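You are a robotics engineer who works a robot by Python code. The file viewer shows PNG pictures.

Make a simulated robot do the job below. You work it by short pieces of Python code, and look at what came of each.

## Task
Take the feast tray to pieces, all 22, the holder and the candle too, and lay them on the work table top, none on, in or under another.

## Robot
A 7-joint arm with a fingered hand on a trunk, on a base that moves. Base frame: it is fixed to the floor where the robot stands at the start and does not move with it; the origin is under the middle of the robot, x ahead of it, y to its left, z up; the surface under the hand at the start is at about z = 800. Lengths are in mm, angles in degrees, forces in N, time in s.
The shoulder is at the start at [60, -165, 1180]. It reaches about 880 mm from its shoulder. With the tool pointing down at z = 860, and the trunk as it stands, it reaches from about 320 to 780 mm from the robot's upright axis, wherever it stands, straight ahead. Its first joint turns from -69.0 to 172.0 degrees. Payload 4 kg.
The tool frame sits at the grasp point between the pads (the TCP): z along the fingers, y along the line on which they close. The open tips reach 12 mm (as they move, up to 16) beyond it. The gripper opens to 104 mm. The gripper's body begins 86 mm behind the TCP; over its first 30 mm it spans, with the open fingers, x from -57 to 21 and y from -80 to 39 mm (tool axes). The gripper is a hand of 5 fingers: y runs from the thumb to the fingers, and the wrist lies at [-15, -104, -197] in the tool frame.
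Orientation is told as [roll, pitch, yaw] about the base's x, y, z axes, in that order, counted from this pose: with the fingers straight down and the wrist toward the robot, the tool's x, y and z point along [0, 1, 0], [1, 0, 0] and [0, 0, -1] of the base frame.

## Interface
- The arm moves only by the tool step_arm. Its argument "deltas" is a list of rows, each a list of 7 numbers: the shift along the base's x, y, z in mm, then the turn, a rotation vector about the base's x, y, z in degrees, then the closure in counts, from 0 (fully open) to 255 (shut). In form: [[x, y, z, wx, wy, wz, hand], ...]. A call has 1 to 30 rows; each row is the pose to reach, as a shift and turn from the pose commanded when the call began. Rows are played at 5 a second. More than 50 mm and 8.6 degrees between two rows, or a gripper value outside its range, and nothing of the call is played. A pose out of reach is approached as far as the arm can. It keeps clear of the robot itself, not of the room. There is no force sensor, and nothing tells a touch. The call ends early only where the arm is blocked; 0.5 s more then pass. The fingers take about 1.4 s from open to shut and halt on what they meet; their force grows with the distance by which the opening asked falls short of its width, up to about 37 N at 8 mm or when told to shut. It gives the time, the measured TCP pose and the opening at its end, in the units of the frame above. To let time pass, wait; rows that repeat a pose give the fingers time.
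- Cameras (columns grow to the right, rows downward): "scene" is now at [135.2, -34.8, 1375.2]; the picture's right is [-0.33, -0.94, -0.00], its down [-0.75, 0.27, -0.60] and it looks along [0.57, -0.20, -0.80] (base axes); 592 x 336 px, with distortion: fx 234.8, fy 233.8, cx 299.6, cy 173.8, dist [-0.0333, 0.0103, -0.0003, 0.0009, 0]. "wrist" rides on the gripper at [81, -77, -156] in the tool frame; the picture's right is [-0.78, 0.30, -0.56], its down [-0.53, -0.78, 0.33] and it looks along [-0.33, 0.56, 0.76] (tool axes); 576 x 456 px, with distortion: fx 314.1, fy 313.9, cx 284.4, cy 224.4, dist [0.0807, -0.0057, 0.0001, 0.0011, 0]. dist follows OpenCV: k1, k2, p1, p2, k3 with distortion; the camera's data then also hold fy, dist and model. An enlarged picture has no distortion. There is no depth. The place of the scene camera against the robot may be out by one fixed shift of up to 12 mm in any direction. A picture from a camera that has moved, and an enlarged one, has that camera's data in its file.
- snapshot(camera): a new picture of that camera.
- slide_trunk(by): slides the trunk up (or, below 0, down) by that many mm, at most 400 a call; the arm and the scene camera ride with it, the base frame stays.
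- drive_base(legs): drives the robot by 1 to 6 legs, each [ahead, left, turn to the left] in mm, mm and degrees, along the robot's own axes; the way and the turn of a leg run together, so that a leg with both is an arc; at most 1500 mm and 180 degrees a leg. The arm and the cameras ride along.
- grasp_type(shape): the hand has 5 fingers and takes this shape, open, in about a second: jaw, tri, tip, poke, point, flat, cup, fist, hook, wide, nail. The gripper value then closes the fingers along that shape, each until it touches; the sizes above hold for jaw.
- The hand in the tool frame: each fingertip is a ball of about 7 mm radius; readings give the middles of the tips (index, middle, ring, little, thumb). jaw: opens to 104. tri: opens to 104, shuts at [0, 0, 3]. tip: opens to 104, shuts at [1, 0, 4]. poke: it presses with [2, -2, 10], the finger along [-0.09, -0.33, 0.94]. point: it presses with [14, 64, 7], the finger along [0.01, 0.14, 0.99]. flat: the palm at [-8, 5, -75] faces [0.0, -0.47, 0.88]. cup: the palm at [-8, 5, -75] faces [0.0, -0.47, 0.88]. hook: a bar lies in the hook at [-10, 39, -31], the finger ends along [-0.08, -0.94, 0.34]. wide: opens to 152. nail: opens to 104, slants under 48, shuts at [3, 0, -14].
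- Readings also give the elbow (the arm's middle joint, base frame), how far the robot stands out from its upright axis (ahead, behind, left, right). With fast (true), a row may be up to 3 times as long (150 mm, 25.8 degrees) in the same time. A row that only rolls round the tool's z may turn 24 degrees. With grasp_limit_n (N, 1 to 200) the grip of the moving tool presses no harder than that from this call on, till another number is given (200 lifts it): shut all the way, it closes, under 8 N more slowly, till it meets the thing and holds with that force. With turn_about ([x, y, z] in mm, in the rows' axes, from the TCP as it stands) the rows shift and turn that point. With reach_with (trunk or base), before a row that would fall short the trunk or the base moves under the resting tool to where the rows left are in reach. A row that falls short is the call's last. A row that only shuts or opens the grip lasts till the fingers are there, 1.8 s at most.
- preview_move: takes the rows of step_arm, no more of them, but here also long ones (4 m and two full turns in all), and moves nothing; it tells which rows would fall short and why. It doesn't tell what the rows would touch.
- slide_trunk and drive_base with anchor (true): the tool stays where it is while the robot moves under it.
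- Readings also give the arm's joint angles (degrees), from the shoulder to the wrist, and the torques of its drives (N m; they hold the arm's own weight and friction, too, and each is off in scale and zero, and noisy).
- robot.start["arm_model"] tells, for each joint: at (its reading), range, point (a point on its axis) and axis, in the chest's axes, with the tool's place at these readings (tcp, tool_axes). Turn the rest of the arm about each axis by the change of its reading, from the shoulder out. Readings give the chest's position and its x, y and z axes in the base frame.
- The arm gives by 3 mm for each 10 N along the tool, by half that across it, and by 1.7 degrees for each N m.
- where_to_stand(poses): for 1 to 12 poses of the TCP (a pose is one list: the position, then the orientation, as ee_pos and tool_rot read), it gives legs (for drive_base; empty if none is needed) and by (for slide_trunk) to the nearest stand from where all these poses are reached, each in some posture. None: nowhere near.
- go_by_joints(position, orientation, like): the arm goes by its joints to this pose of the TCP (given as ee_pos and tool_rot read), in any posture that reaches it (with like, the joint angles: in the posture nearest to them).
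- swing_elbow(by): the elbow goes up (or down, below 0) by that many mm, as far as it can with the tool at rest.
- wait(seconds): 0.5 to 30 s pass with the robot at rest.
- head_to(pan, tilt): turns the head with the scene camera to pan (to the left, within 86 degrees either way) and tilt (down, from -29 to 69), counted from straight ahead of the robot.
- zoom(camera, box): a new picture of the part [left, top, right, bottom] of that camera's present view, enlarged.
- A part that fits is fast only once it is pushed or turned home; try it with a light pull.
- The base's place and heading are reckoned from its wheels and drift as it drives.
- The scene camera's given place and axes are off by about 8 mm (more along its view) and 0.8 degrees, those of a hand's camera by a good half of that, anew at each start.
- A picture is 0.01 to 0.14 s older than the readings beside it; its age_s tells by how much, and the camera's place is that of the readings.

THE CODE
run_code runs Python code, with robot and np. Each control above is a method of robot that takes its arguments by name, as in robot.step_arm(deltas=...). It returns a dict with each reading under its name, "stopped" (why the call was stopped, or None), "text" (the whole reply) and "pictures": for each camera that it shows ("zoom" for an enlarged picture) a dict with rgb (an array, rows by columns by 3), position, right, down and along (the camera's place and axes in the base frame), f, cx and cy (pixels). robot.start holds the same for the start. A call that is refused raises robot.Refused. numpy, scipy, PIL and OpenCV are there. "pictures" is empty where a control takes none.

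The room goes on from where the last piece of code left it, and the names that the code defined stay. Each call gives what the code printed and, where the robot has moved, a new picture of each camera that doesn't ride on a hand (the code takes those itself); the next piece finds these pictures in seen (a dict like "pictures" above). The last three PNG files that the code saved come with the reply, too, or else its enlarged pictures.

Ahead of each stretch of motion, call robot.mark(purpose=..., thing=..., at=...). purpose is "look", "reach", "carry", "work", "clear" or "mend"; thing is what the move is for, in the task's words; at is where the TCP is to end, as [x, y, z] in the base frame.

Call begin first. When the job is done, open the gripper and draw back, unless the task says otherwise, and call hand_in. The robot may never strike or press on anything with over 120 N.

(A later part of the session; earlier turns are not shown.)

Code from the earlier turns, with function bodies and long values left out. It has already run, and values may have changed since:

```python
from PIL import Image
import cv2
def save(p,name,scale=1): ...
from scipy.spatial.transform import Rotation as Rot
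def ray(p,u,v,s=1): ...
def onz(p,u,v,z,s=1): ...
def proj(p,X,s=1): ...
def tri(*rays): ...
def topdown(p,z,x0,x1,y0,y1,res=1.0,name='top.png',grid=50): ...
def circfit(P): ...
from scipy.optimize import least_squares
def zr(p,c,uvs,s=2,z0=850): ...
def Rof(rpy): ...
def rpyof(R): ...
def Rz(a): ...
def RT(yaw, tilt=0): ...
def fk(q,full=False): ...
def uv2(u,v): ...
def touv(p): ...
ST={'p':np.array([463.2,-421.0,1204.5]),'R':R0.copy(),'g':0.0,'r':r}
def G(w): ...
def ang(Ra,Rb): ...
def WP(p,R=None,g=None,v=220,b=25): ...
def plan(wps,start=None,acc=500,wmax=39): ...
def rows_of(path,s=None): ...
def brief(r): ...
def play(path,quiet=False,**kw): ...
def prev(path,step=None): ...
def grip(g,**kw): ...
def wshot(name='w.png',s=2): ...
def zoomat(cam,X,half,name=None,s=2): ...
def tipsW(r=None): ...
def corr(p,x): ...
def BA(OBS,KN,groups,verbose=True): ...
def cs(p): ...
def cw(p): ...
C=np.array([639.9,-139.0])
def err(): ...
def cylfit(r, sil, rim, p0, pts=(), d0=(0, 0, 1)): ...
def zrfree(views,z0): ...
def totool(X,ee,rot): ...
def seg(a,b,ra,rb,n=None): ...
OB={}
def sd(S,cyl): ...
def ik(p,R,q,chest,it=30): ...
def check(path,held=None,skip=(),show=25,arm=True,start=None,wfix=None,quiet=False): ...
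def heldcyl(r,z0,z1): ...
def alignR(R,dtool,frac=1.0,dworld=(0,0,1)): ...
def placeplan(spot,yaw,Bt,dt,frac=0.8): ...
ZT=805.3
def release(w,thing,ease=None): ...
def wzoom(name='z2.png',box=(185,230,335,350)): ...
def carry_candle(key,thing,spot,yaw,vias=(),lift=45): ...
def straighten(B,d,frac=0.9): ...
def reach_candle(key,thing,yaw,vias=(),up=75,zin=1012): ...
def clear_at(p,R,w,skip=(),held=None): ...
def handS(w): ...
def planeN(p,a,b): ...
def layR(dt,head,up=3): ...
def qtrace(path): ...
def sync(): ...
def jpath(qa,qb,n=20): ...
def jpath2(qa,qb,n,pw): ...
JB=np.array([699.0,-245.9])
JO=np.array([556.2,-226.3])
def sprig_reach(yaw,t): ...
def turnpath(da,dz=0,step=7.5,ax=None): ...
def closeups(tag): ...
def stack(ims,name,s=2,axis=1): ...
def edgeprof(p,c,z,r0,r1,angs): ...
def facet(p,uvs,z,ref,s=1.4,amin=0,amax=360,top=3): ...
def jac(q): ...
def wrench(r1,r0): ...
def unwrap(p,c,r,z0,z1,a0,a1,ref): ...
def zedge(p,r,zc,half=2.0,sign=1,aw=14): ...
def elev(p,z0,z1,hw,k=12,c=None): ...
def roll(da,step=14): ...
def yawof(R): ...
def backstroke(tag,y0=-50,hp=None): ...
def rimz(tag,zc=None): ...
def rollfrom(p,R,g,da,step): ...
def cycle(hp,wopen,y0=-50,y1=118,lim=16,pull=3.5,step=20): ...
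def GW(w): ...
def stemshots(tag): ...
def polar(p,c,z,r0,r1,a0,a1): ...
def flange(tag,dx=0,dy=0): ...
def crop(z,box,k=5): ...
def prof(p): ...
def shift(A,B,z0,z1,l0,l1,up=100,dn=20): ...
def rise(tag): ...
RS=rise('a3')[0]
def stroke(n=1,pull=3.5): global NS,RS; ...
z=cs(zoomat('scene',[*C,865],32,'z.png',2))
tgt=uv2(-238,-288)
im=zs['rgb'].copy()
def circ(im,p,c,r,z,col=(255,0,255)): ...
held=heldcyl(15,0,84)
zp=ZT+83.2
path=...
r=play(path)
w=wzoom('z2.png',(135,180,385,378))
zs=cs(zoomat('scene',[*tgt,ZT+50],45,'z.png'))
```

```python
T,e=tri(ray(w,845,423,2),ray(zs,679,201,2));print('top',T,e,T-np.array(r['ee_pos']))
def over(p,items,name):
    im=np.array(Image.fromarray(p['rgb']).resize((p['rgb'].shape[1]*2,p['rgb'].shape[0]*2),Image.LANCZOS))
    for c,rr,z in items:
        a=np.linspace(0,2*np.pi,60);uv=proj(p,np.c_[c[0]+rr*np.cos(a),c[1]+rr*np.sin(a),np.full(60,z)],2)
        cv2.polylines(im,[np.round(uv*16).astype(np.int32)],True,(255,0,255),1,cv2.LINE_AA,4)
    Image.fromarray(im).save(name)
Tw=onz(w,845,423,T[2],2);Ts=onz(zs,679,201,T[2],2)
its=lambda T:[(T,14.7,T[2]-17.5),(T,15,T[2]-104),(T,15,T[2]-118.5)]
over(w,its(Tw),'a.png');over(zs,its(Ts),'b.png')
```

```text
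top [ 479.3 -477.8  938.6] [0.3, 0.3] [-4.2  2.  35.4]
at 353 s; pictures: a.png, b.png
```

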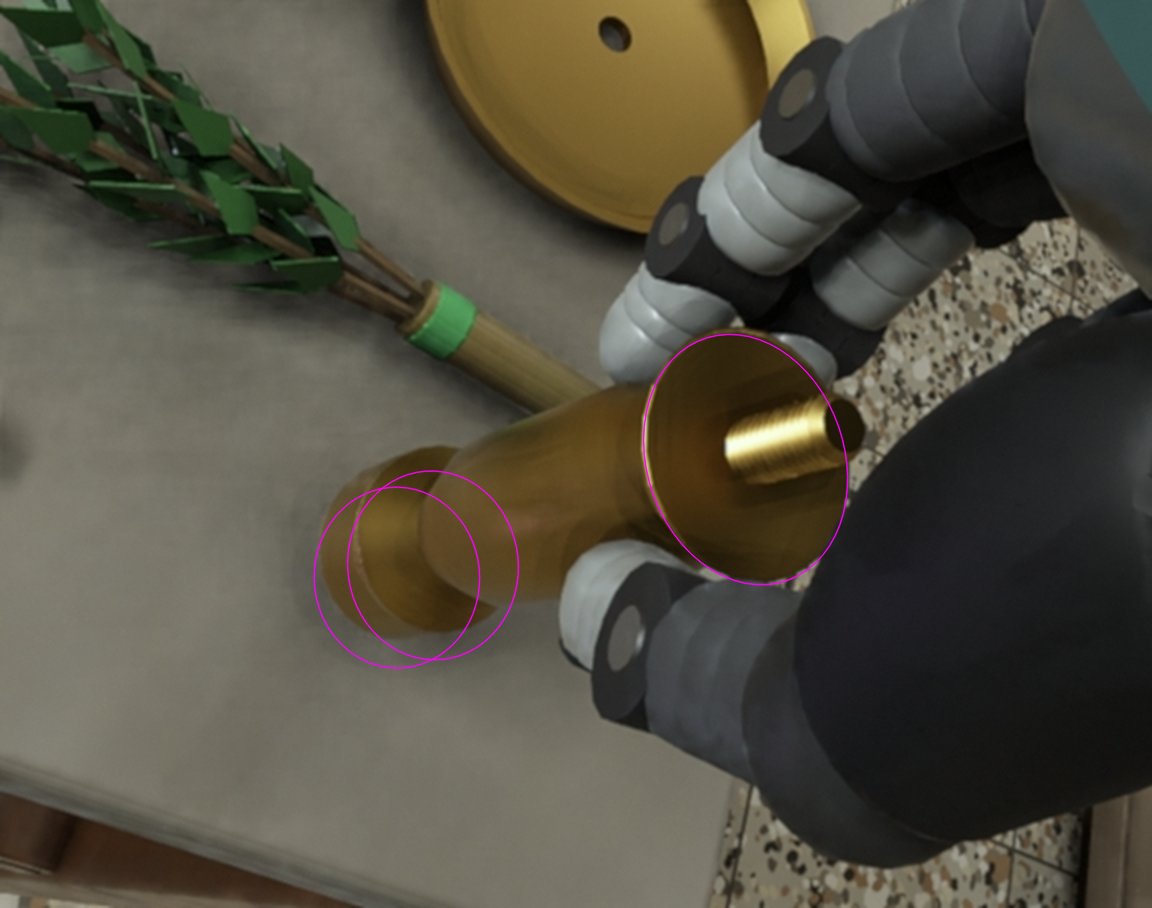

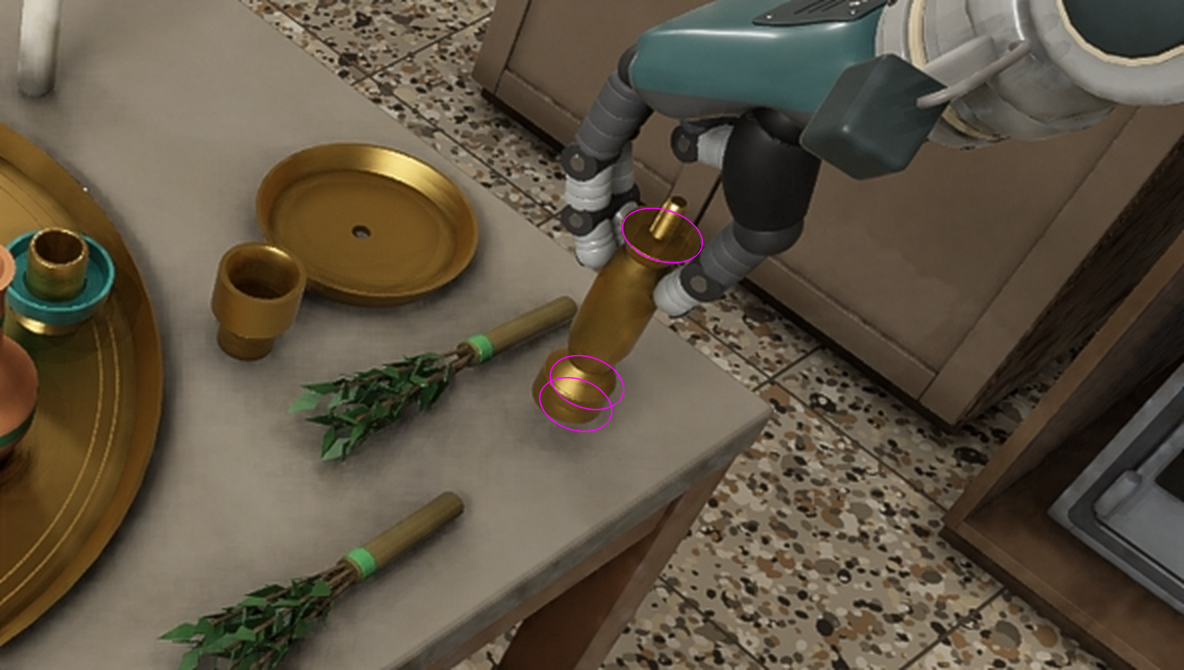

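```python
B1=onz(w,403,549,T[2]-118.5,2);B2=onz(zs,568,397,T[2]-118.5,2);print(B1-Tw,B2-Ts)
d=((B1-Tw)+(B2-Ts))/2;d/=np.linalg.norm(d)
rv=np.cross(d,[0,0,-1]);Rc=Rot.from_rotvec(rv).as_matrix();print(np.degrees(rv))
Rn=Rc@ST['R']
path=plan([WP([tgt[0]+2,tgt[1],zp+5],Rn,v=40,b=3),WP([tgt[0]+2,tgt[1],zp-1.5],Rn,v=20)])
r0=ST['r'];r=play(path)
w=wzoom('z2.png',(135,180,385,378));zs=cs(zoomat('scene',[*tgt,ZT+50],30,'z.png'))
```

```text
[   4.     2.  -118.5] [   4.2    0.8 -118.5]
[-0.7  2.   0. ]
t 355.3 pos [486.9, -479.5, 887.0] err [-0.2 -0.4  0. ] rot [-0.3, 2.0, 10.4] aerr 0.4 w 18.1 stopped None
  q [62.4, 88.8, -79.7, 92.2, 94.3, -38.0, -10.3] tq [8.69, 7.01, 8.44, -1.01, -0.05, 0.79, -0.12] elbow [85.2, -505.5, 1183.1] chest z 1194.6
at 355 s; pictures: scene, z2.png, z.png
```

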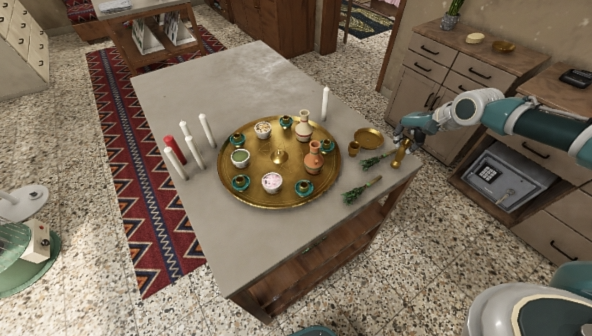

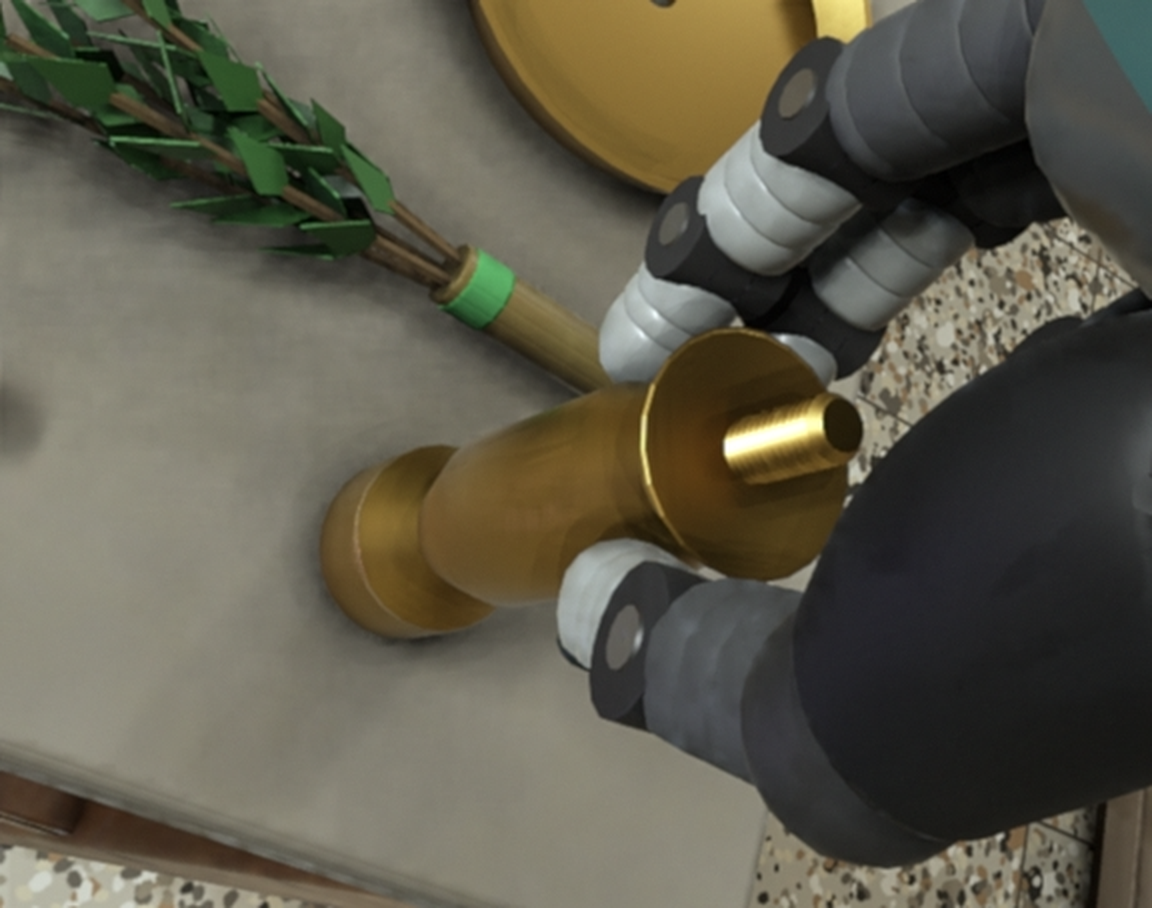

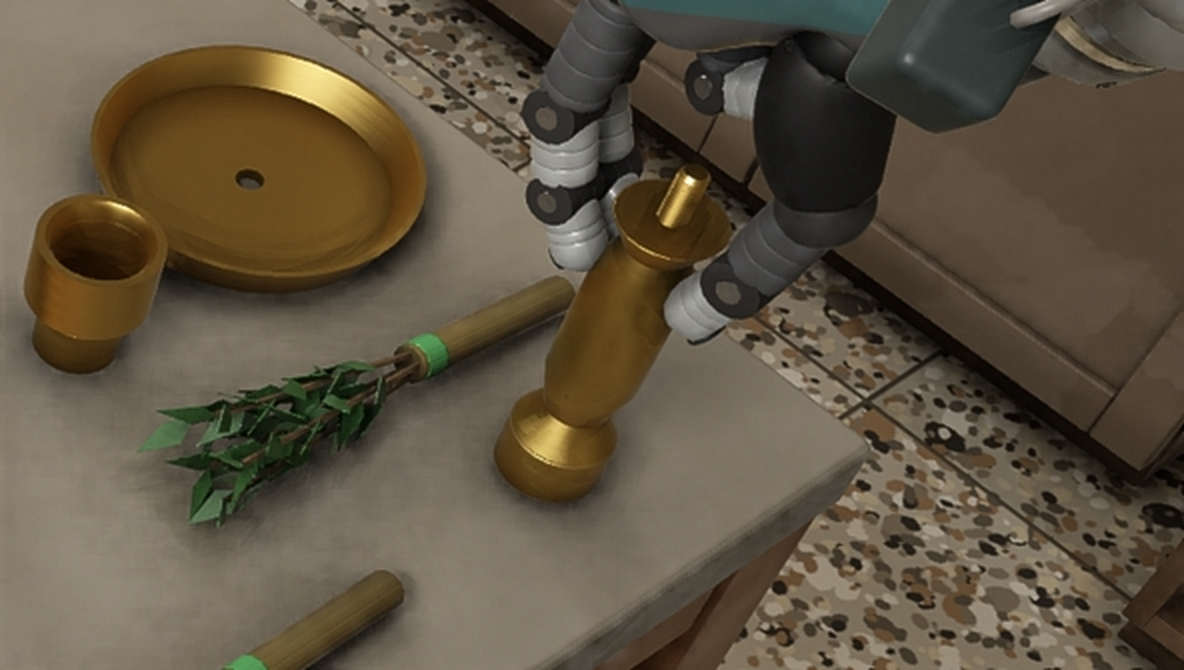

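```python
r0=ST['r']
r=play(plan([WP(ST['p']+[0,0,-2.5],v=15)]));print(wrench(r,r0),r['fingertips'])
w=wzoom('z2.png',(135,180,385,378))
```

```text
t 356.0 pos [486.9, -477.8, 884.2] err [-0.2  1.3 -0.3] rot [-0.5, 2.1, 10.4] aerr 0.4 w 18.1 stopped None
  q [62.2, 88.7, -79.8, 92.2, 94.0, -37.6, -10.1] tq [7.9, 7.11, 8.21, -0.82, -0.01, 1.0, -0.12] elbow [87.2, -507.0, 1184.8] chest z 1194.6
([-0.4, 0.2, -1.2], [0.06, -0.39, -0.01]) [[8.8, 15.0, 3.0], [-9.3, 14.5, 3.6], [-24.6, -3.7, -64.8], [-37.4, -4.3, -70.9], [0.4, -18.2, 3.8]]
at 356 s; pictures: scene, z2.png
```

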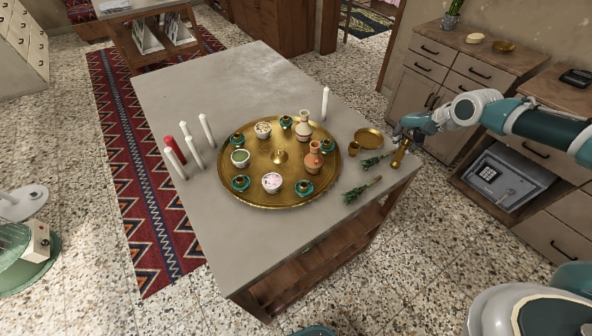

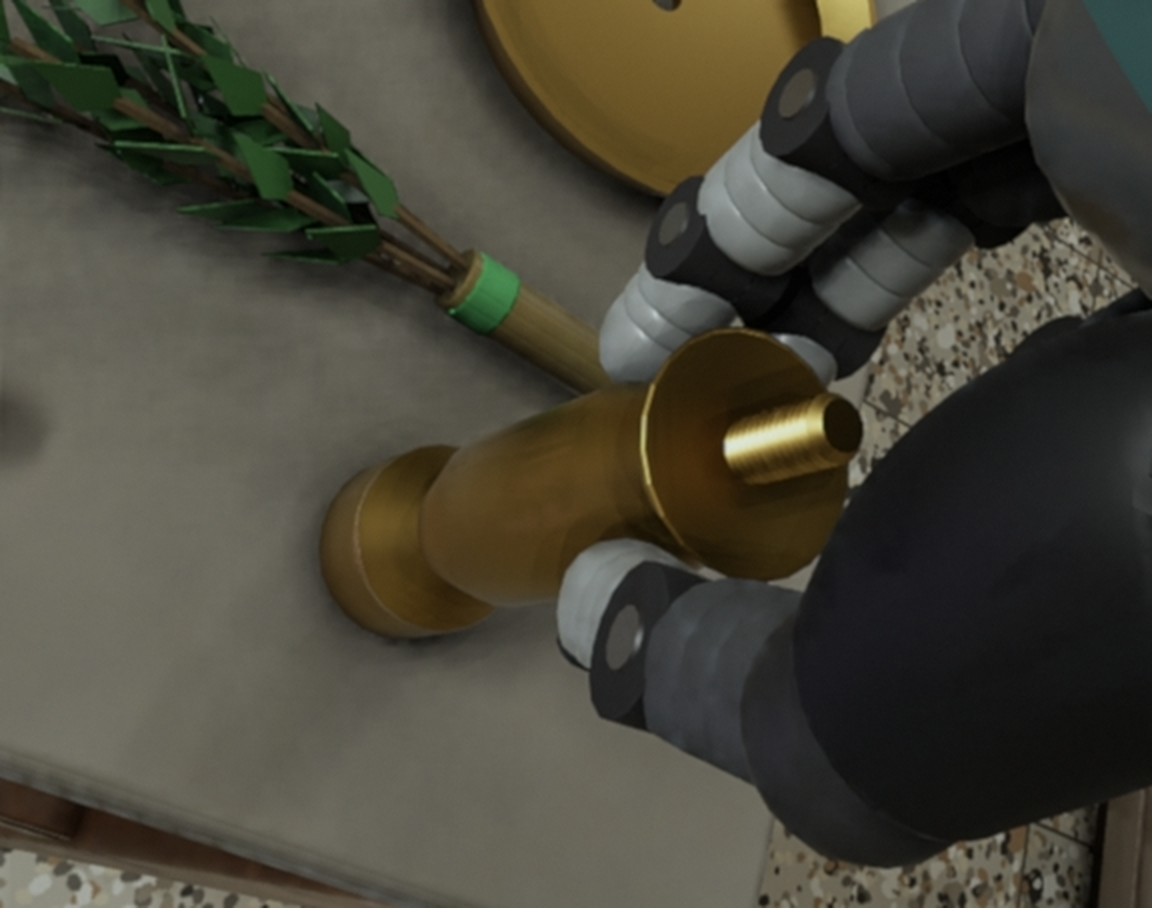

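```python
r1=ST['r']
r=play(plan([WP(ST['p']+[0,0,-3],v=15)]));print(wrench(r,r0),r['fingertips'])
w=wzoom('z2.png',(135,180,385,378))
```

```text
t 356.6 pos [486.8, -478.3, 884.0] err [-0.3  0.8  2.5] rot [-0.5, 2.0, 10.4] aerr 0.5 w 18.2 stopped None
  q [62.1, 88.7, -79.9, 92.2, 94.2, -37.3, -10.3] tq [6.23, 7.69, 6.93, -1.08, -0.1, 0.5, -0.16] elbow [87.2, -507.0, 1184.8] chest z 1194.7
([-2.3, -0.5, -3.2], [0.13, -0.45, 0.01]) [[8.8, 15.0, 3.0], [-9.3, 14.5, 3.6], [-24.6, -3.7, -64.8], [-37.4, -4.3, -70.9], [0.4, -18.2, 3.8]]
at 357 s; pictures: scene, z2.png
```

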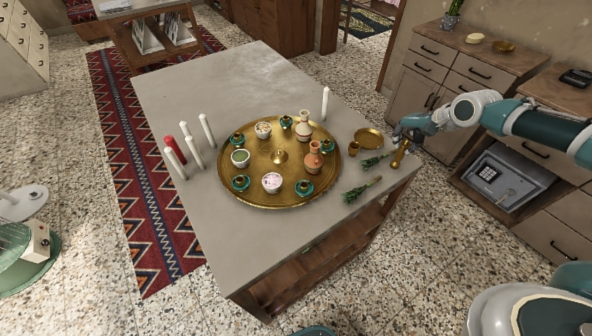

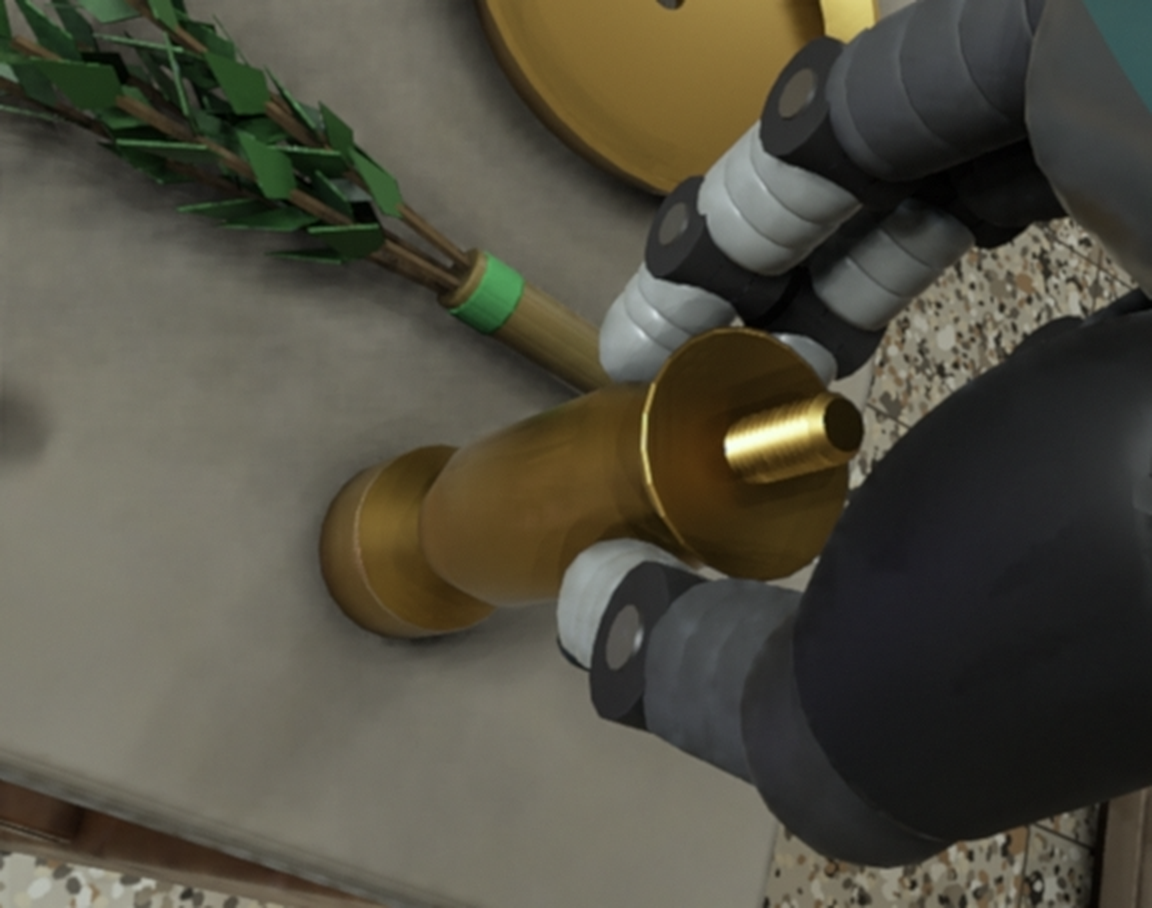

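```python
release(54,'stem')
sp=np.array([485.5,-478.5]);OB['stemT']=[(sp[0],sp[1],15.5,802,908),(sp[0],sp[1],4,908,925)]
JBp=np.array(JB)+[1.5,0]
robot.mark(purpose='reach',thing='beige jug',at=[*JBp,897])
p0=ST['p']
path=plan([WP([p0[0],p0[1],965],RT(10),v=130,b=25),WP([JBp[0]-25,JBp[1]-25,985],RT(-5),G(58),v=230,b=40),WP([*JBp,940],RT(-6),G(58),v=130)])
print(prev(path));c=check(path,show=30)
r=play(path)
w=wzoom('z2.png',(135,180,385,378));zs=cs(zoomat('scene',[*JBp,880],30,'z.png'))
s=robot.snapshot(camera='scene')['pictures']['scene']
```

```text
preview: 14 rows; every row is in reach
True
clearance [(6, 'tuck', 'stemT', 0), (9, 'thumb', 'stemT', 0), (14, 'fing', 'stemT', 0), (20, 'thumb', 'jugB', 13), (23, 'fing', 'jugB', 13)] | q end [ 75.  45. -75.  76.  55. -62.  41.]
t 361.7 pos [698.2, -246.2, 938.6] err [-2.3 -0.3 -1.4] rot [-0.1, 0.1, -5.5] aerr 0.5 w 57.8 stopped None
  q [77.8, 45.8, -79.5, 77.6, 56.9, -61.0, 43.0] tq [17.28, 2.05, 7.23, 0.42, -0.68, 0.62, -0.08] elbow [308.5, -396.8, 1144.0] chest z 1192.8
at 362 s; pictures: scene, z2.png, z.png
```

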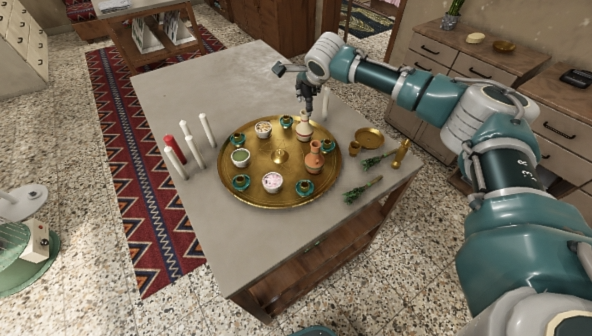

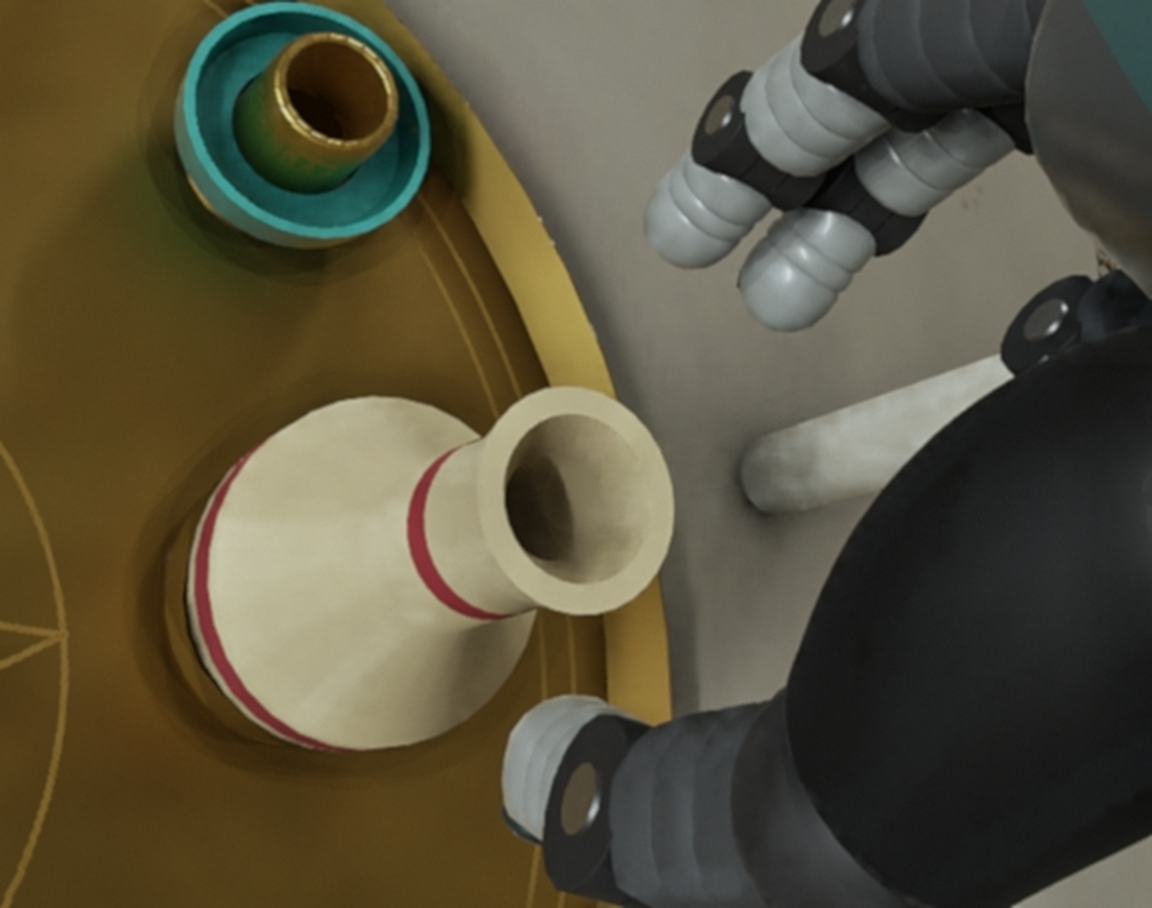

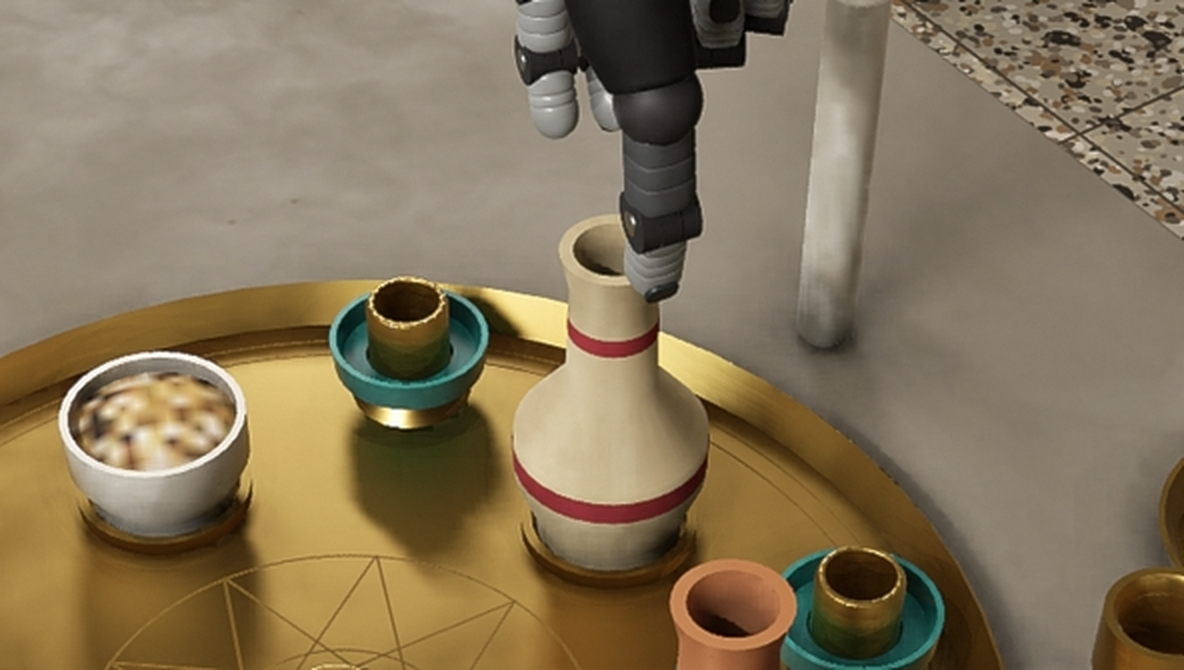

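```python
M,e=tri(ray(w,576,499,2),ray(zs,612,250,2));print(M,e,onz(w,576,499,915,2))
Mw=onz(w,576,499,915,2)
gp=np.r_[(M[:2]+Mw[:2])/2-err()[:2]*0.5,897];print(gp)
path=plan([WP([gp[0],gp[1],925],v=80,b=8),WP(gp,g=G(46),v=80)])
path+=[(gp,ST['R'],255)]
r=play(path,grasp_limit_n=14);print(r['fingertips'])
w=wzoom('z2.png',(135,180,385,378));zs=cs(zoomat('scene',[*JBp,880],30,'z.png'))
```

```text
[ 696.6 -243.9  916.3] [0.4, 0.4] [ 697. -244.  915.]
[ 698.  -243.8  897. ]
t 364.7 pos [698.4, -243.5, 896.4] err [ 0.4  0.3 -0.6] rot [-0.2, 0.1, -5.5] aerr 0.5 w 19.9 stopped None
  q [74.3, 44.9, -81.4, 76.2, 54.1, -56.5, 45.3] tq [17.66, 2.6, 7.29, 0.62, -0.66, 0.48, -0.08] elbow [304.1, -390.8, 1130.9] chest z 1195.3
[[8.7, 13.4, 4.6], [-8.4, 15.5, 3.3], [-24.7, -6.1, -59.7], [-36.2, -8.2, -64.7], [1.1, -17.5, 2.3]]
at 365 s; pictures: scene, z2.png, z.png
```

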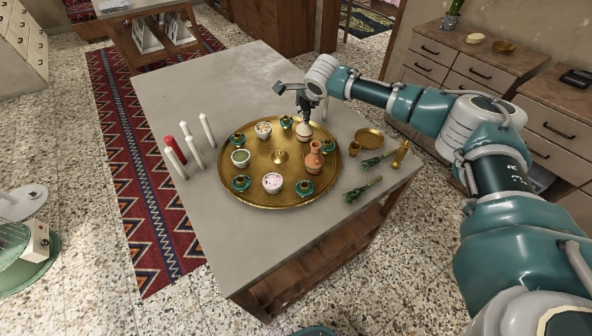

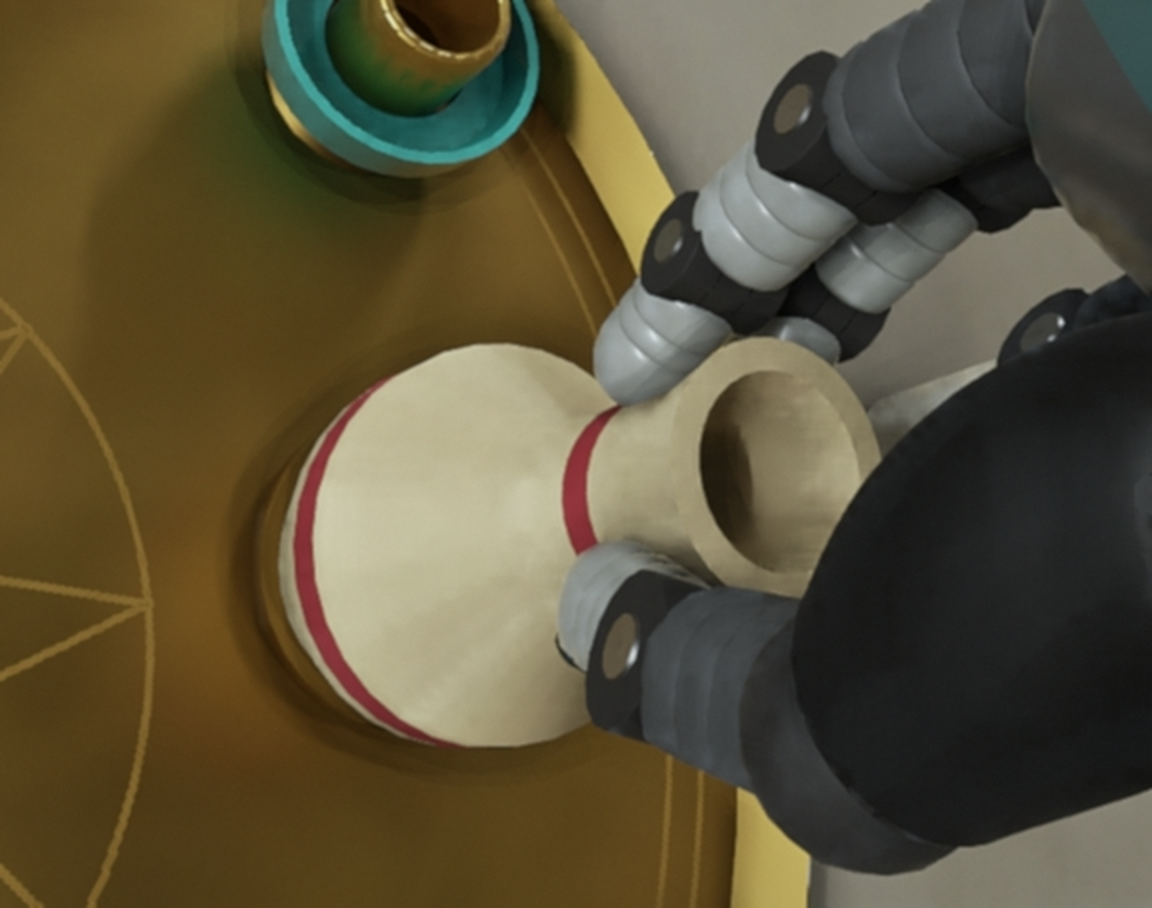

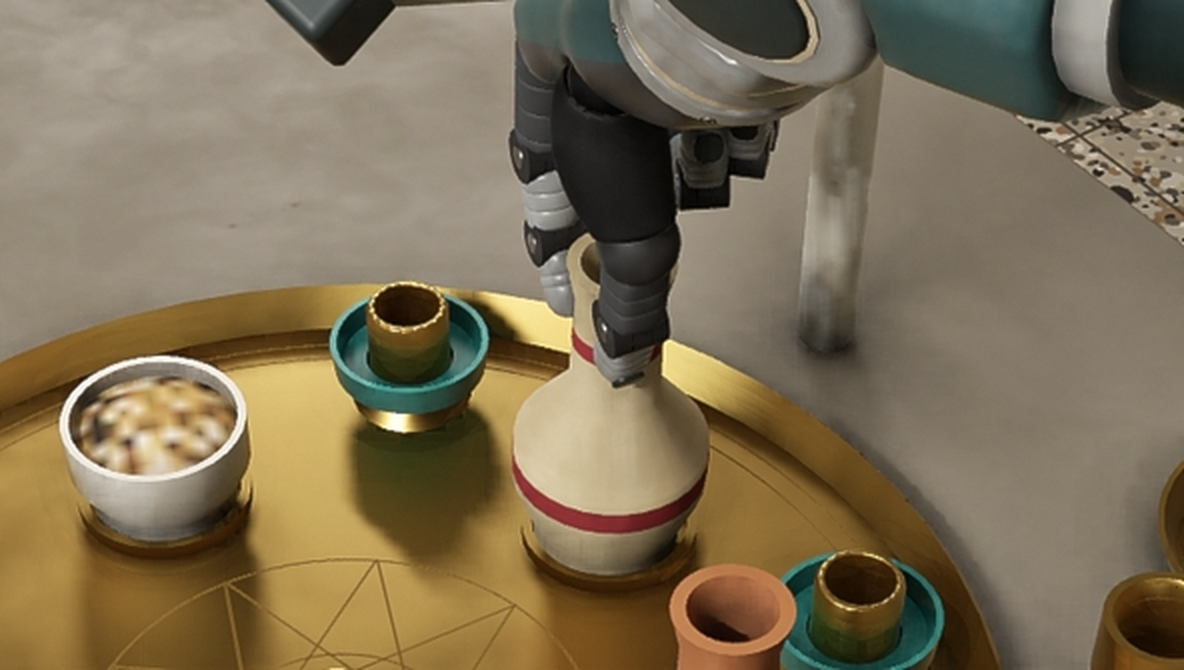

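```python
def heldjug(zt):  # zt: TCP height over the jug's bottom
    return [np.r_[0,0,zt-39,31]]+[np.r_[12*np.cos(a),12*np.sin(a),zt-11,11] for a in np.arange(6)*np.pi/3]+seg((0,0,-10),(0,0,zt-60),16,18)
jb=OB.pop('jugB')
tgt=uv2(28,-320);print(tgt)
zoff=896.4-808;zp=ZT+zoff-1
p0=ST['p']
path=plan([WP(p0+[0,0,14],v=45,b=5),WP(p0+[-3,-12,52],v=110,b=25),WP([690,-385,950],RT(-12),v=170,b=55),WP([*tgt,935],RT(-18),v=150,b=25),WP([*tgt,zp+12],v=90)],acc=350)
print(prev(path));c=check(path,held=heldjug(zoff),wfix=26,show=45,skip=('tray',));print(prev(path+[(np.r_[tgt,zp-4],RT(-18),255)]))
```

```text
[ 750.3 -440.7]
preview: 13 rows; every row is in reach
True
clearance [(6, 'held', 'table', 0), (35, 'fing', 'wR', 7), (36, 'held', 'wR', 7), (38, 'held', 'ringF', 0), (40, 'held', 'ringR', 0)] | q end [ 77.  38. -76.  32.  71. -48.  14.]
preview: 14 rows; every row is in reach
True
at 365 s; pictures: scene
```

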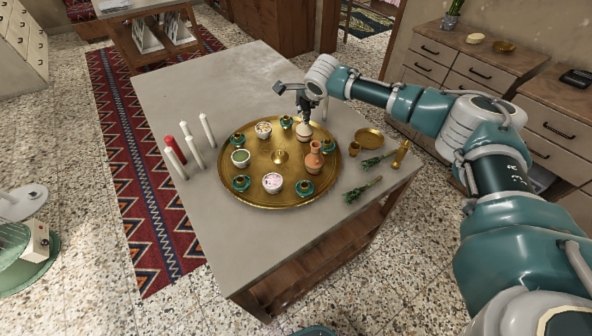

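```python
robot.mark(purpose='carry',thing='beige jug',at=[*tgt,zp])
r=play(path);print(r['fingertips'])
w=wzoom('z2.png',(135,180,385,378));zs=cs(zoomat('scene',[*tgt,860],30,'z.png'))
```

```text
t 368.4 pos [749.8, -440.9, 904.8] err [-0.5 -0.2  0.1] rot [-0.3, 0.3, -17.8] aerr 0.5 w 17.7 stopped None
  q [75.6, 39.7, -72.8, 35.1, 67.4, -49.5, 15.9] tq [20.03, 2.33, 4.41, 0.78, -0.34, 0.85, -0.1] elbow [327.7, -367.0, 1134.9] chest z 1198.5
[[9.2, 12.8, 3.6], [-8.4, 15.5, 3.3], [-25.0, -3.6, -65.0], [-36.5, -5.8, -69.3], [1.1, -17.5, 2.3]]
at 368 s; pictures: scene, z2.png, z.png
```

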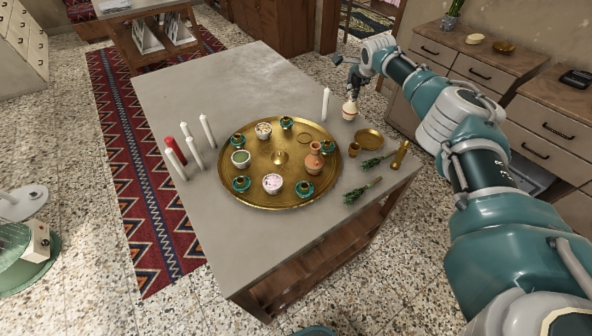

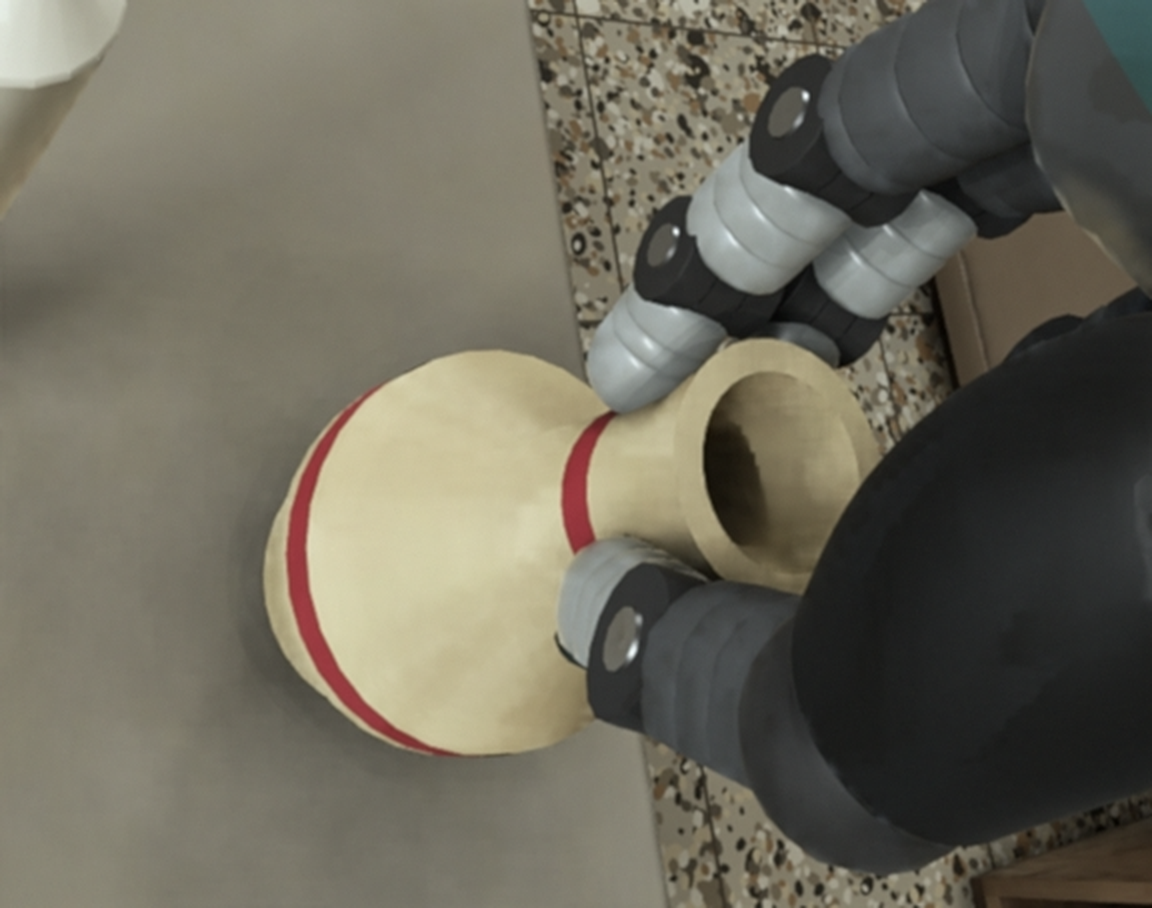

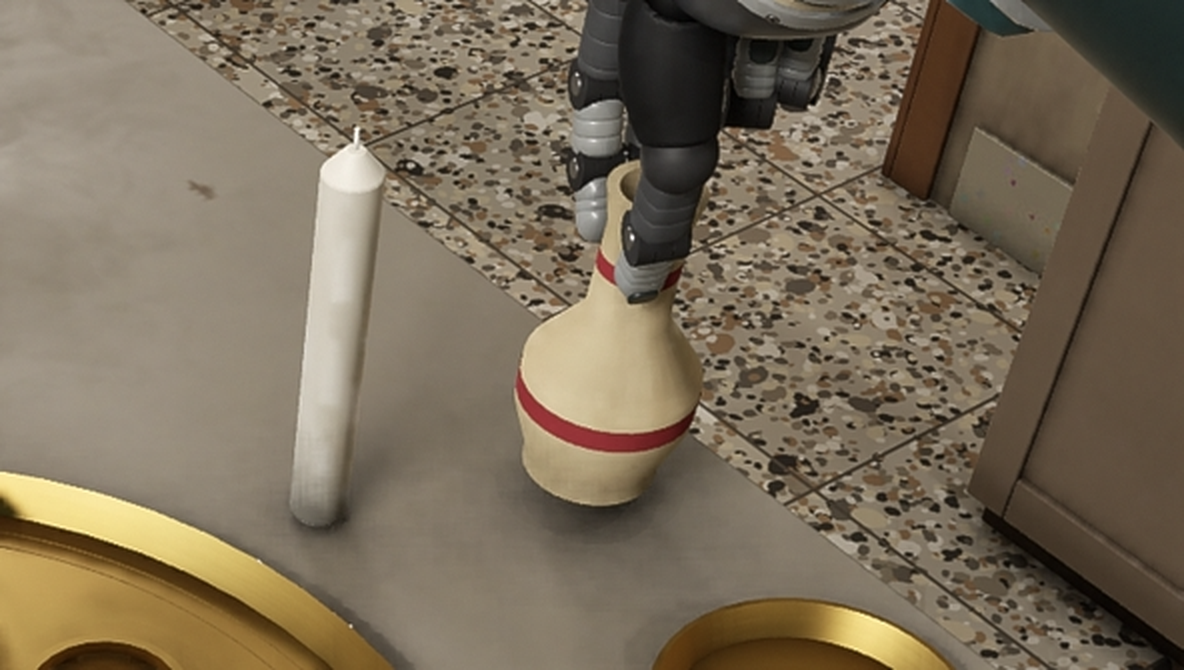

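```python
def redpts(p):
    a=p['rgb'].astype(float);m=(a[...,0]>1.9*a[...,1])&(a[...,0]>90)&(a[...,2]>0.8*a[...,1])
    n,lab,st,_=cv2.connectedComponentsWithStats(m.astype(np.uint8));return [(np.argwhere(lab==i)[:,::-1].astype(float)) for i in range(1,n) if st[i,4]>25]
for p in (w,zs): print([(len(q),q.mean(0).round()*2) for q in redpts(p)])
def axfit(obs,base0,rings,x0=None):
    # obs: list of (picture, pixel array, ring index); rings: (r,h) ; fits base xyz and tilt
    def circle(x,rr,h):
        Rm=Rot.from_rotvec([x[3],x[4],0]).as_matrix();a=np.linspace(0,2*np.pi,720)
        return x[:3]+np.c_[rr*np.cos(a),rr*np.sin(a),np.full(720,h)]@Rm.T
    from scipy.spatial import cKDTree
    def f(x):
        out=[]
        for p,px,i in obs:
            uv=proj(p,circle(x,*rings[i]));d,_=cKDTree(uv).query(px);sc=np.linalg.norm(x[:3]-p['position'])/p['f']
            out.append(d*sc/np.sqrt(len(px))*10)
        return np.concatenate(out)
    s=least_squares(f,np.r_[base0,0,0] if x0 is None else x0,x_scale=[1,1,1,.02,.02],diff_step=None,loss='soft_l1')
    return s.x,s.cost,circle
```

```text
[(1341, array([324., 596.])), (634, array([578., 488.]))]
[(66, array([604., 268.])), (638, array([584., 428.]))]
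at 368 s; pictures: none, as the robot has not moved
```

```python
h2=lambda L:(np.array(L,float)+0.5)/2-0.5
obs=[(w,h2([(678,440),(690,385),(725,347),(760,339),(800,346),(850,385),(878,445),(700,550),(740,582)]),0),
     (w,h2([(264,575),(272,620),(270,530)]),1),
     (zs,h2([(523,462),(540,490),(575,503),(605,506),(640,495)]),1),
     (zs,h2([(607,195),(612,175),(635,161)]),0)]
for rb_ in (20,21,22,23):
    x,cst,cf=axfit(obs,[*tgt,817],[(16,107.5),(rb_,0)]);print(rb_,x[:3].round(1),np.degrees(x[3:]).round(1),round(cst,1))
```

```text
20 [ 744.8 -437.   814.8] [ 3.8 -0.7] 32.0
21 [ 745.1 -438.   815.2] [ 3.1 -0.9] 23.8
22 [ 745.5 -439.   815.3] [ 2.5 -1.3] 19.5
23 [ 746.5 -439.9  815.4] [ 1.9 -1.8] 21.9
at 368 s; pictures: none, as the robot has not moved
```

```python
Rn=Rot.from_rotvec(np.radians([-2.5,1.3,0])).as_matrix()@ST['R']
r0=ST['r']
path=plan([WP([tgt[0],tgt[1]+1,898],Rn,v=40,b=3),WP([tgt[0],tgt[1]+1,890.5],Rn,v=20)]);print(prev(path))
r=play(path);print(wrench(r,r0))
w=wzoom('z2.png',(135,180,385,378));zs=cs(zoomat('scene',[*tgt,860],30,'z.png'))
```

```text
preview: 4 rows; every row is in reach
True
t 369.6 pos [748.4, -440.2, 891.8] err [-1.9 -0.5  1.3] rot [-2.8, 0.8, -17.9] aerr 0.4 w 18.1 stopped None
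  q [75.2, 37.7, -73.9, 32.7, 65.4, -49.0, 16.1] tq [19.59, 2.47, 3.9, 0.47, -0.35, 0.78, -0.13] elbow [331.2, -359.0, 1131.4] chest z 1198.5
([0.4, -0.5, -1.3], [0.06, 0.02, 0.05])
at 370 s; pictures: scene, z2.png, z.png
```

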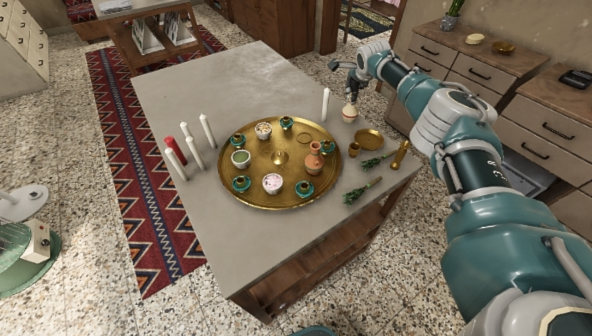

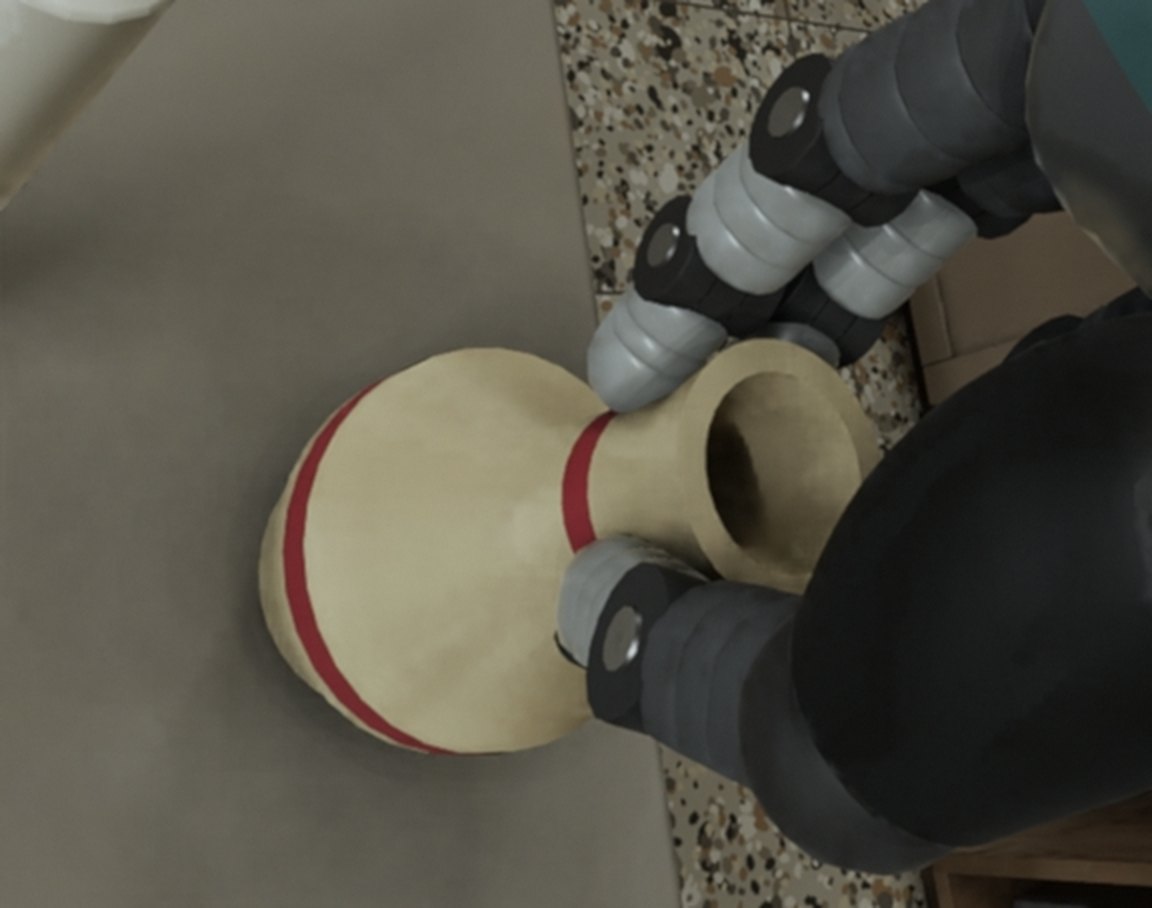

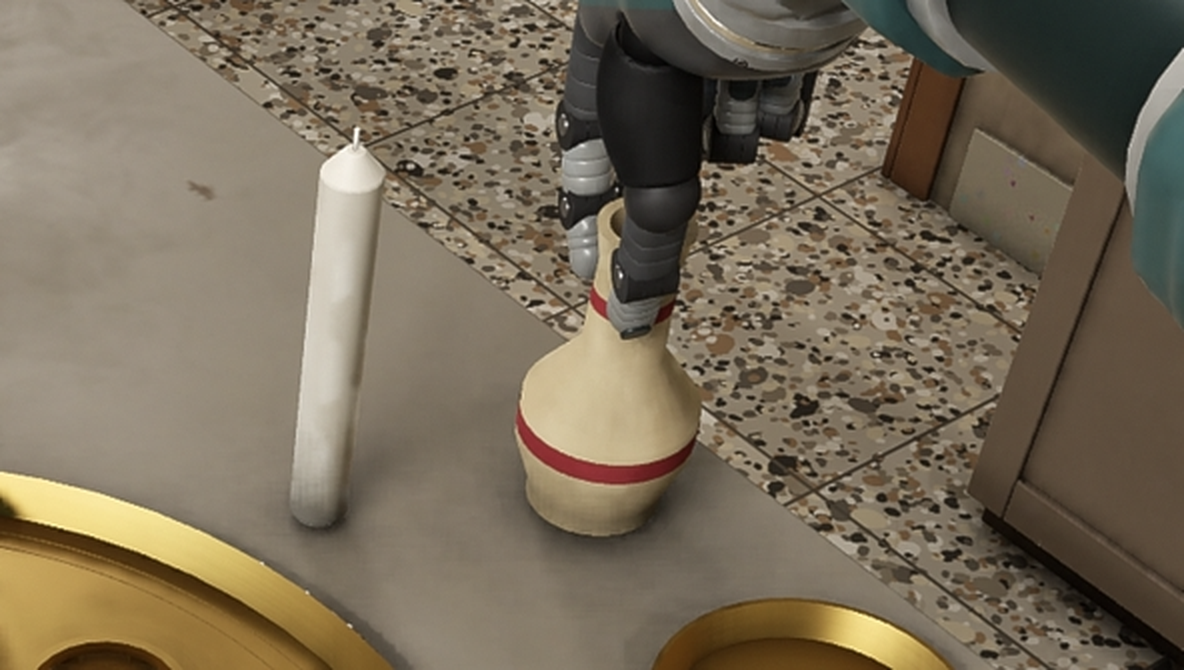

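```python
release(54,'beige jug')
jp=np.array([746.5,-441.]);OB['jugBT']=[(jp[0],jp[1],31,802,852),(jp[0],jp[1],22,852,866),(jp[0],jp[1],16,866,911)]
JOp=np.array(JO)+[-1,1.5]
robot.mark(purpose='reach',thing='orange jug',at=[*JOp,897])
p0=ST['p']
path=plan([WP([p0[0]-2,p0[1],945],RT(-17),v=120,b=20),WP([675,-385,965],RT(-5),v=220,b=50),WP([JOp[0]+20,JOp[1]-25,965],RT(27),G(56),v=230,b=30),WP([*JOp,938],RT(30),G(56),v=130)])
print(prev(path));c=check(path,show=30)
assert c[0][0]>3
r=play(path)
w=wzoom('z2.png',(135,180,385,378));zs=cs(zoomat('scene',[*JOp,880],30,'z.png'))
```

```text
preview: 12 rows; every row is in reach
True
clearance [(7, 'thumb', 'jugBT', 0), (10, 'tuck', 'jugBT', 0), (14, 'fing', 'jugBT', 1), (19, 'thumb', 'jugO', 11), (20, 'fing', 'jugO', 11)] | q end [ 68.  67. -74. 105.  75. -52.   9.]
t 374.8 pos [554.4, -225.0, 939.4] err [-0.8 -0.2  1.4] rot [0.1, 0.2, 30.3] aerr 0.4 w 55.3 stopped None
  q [74.4, 66.8, -79.4, 105.7, 76.8, -51.7, 10.4] tq [12.5, 3.16, 7.94, 0.35, -0.26, 0.7, -0.09] elbow [208.1, -471.7, 1153.1] chest z 1189.6
at 375 s; pictures: scene, z2.png, z.png
```

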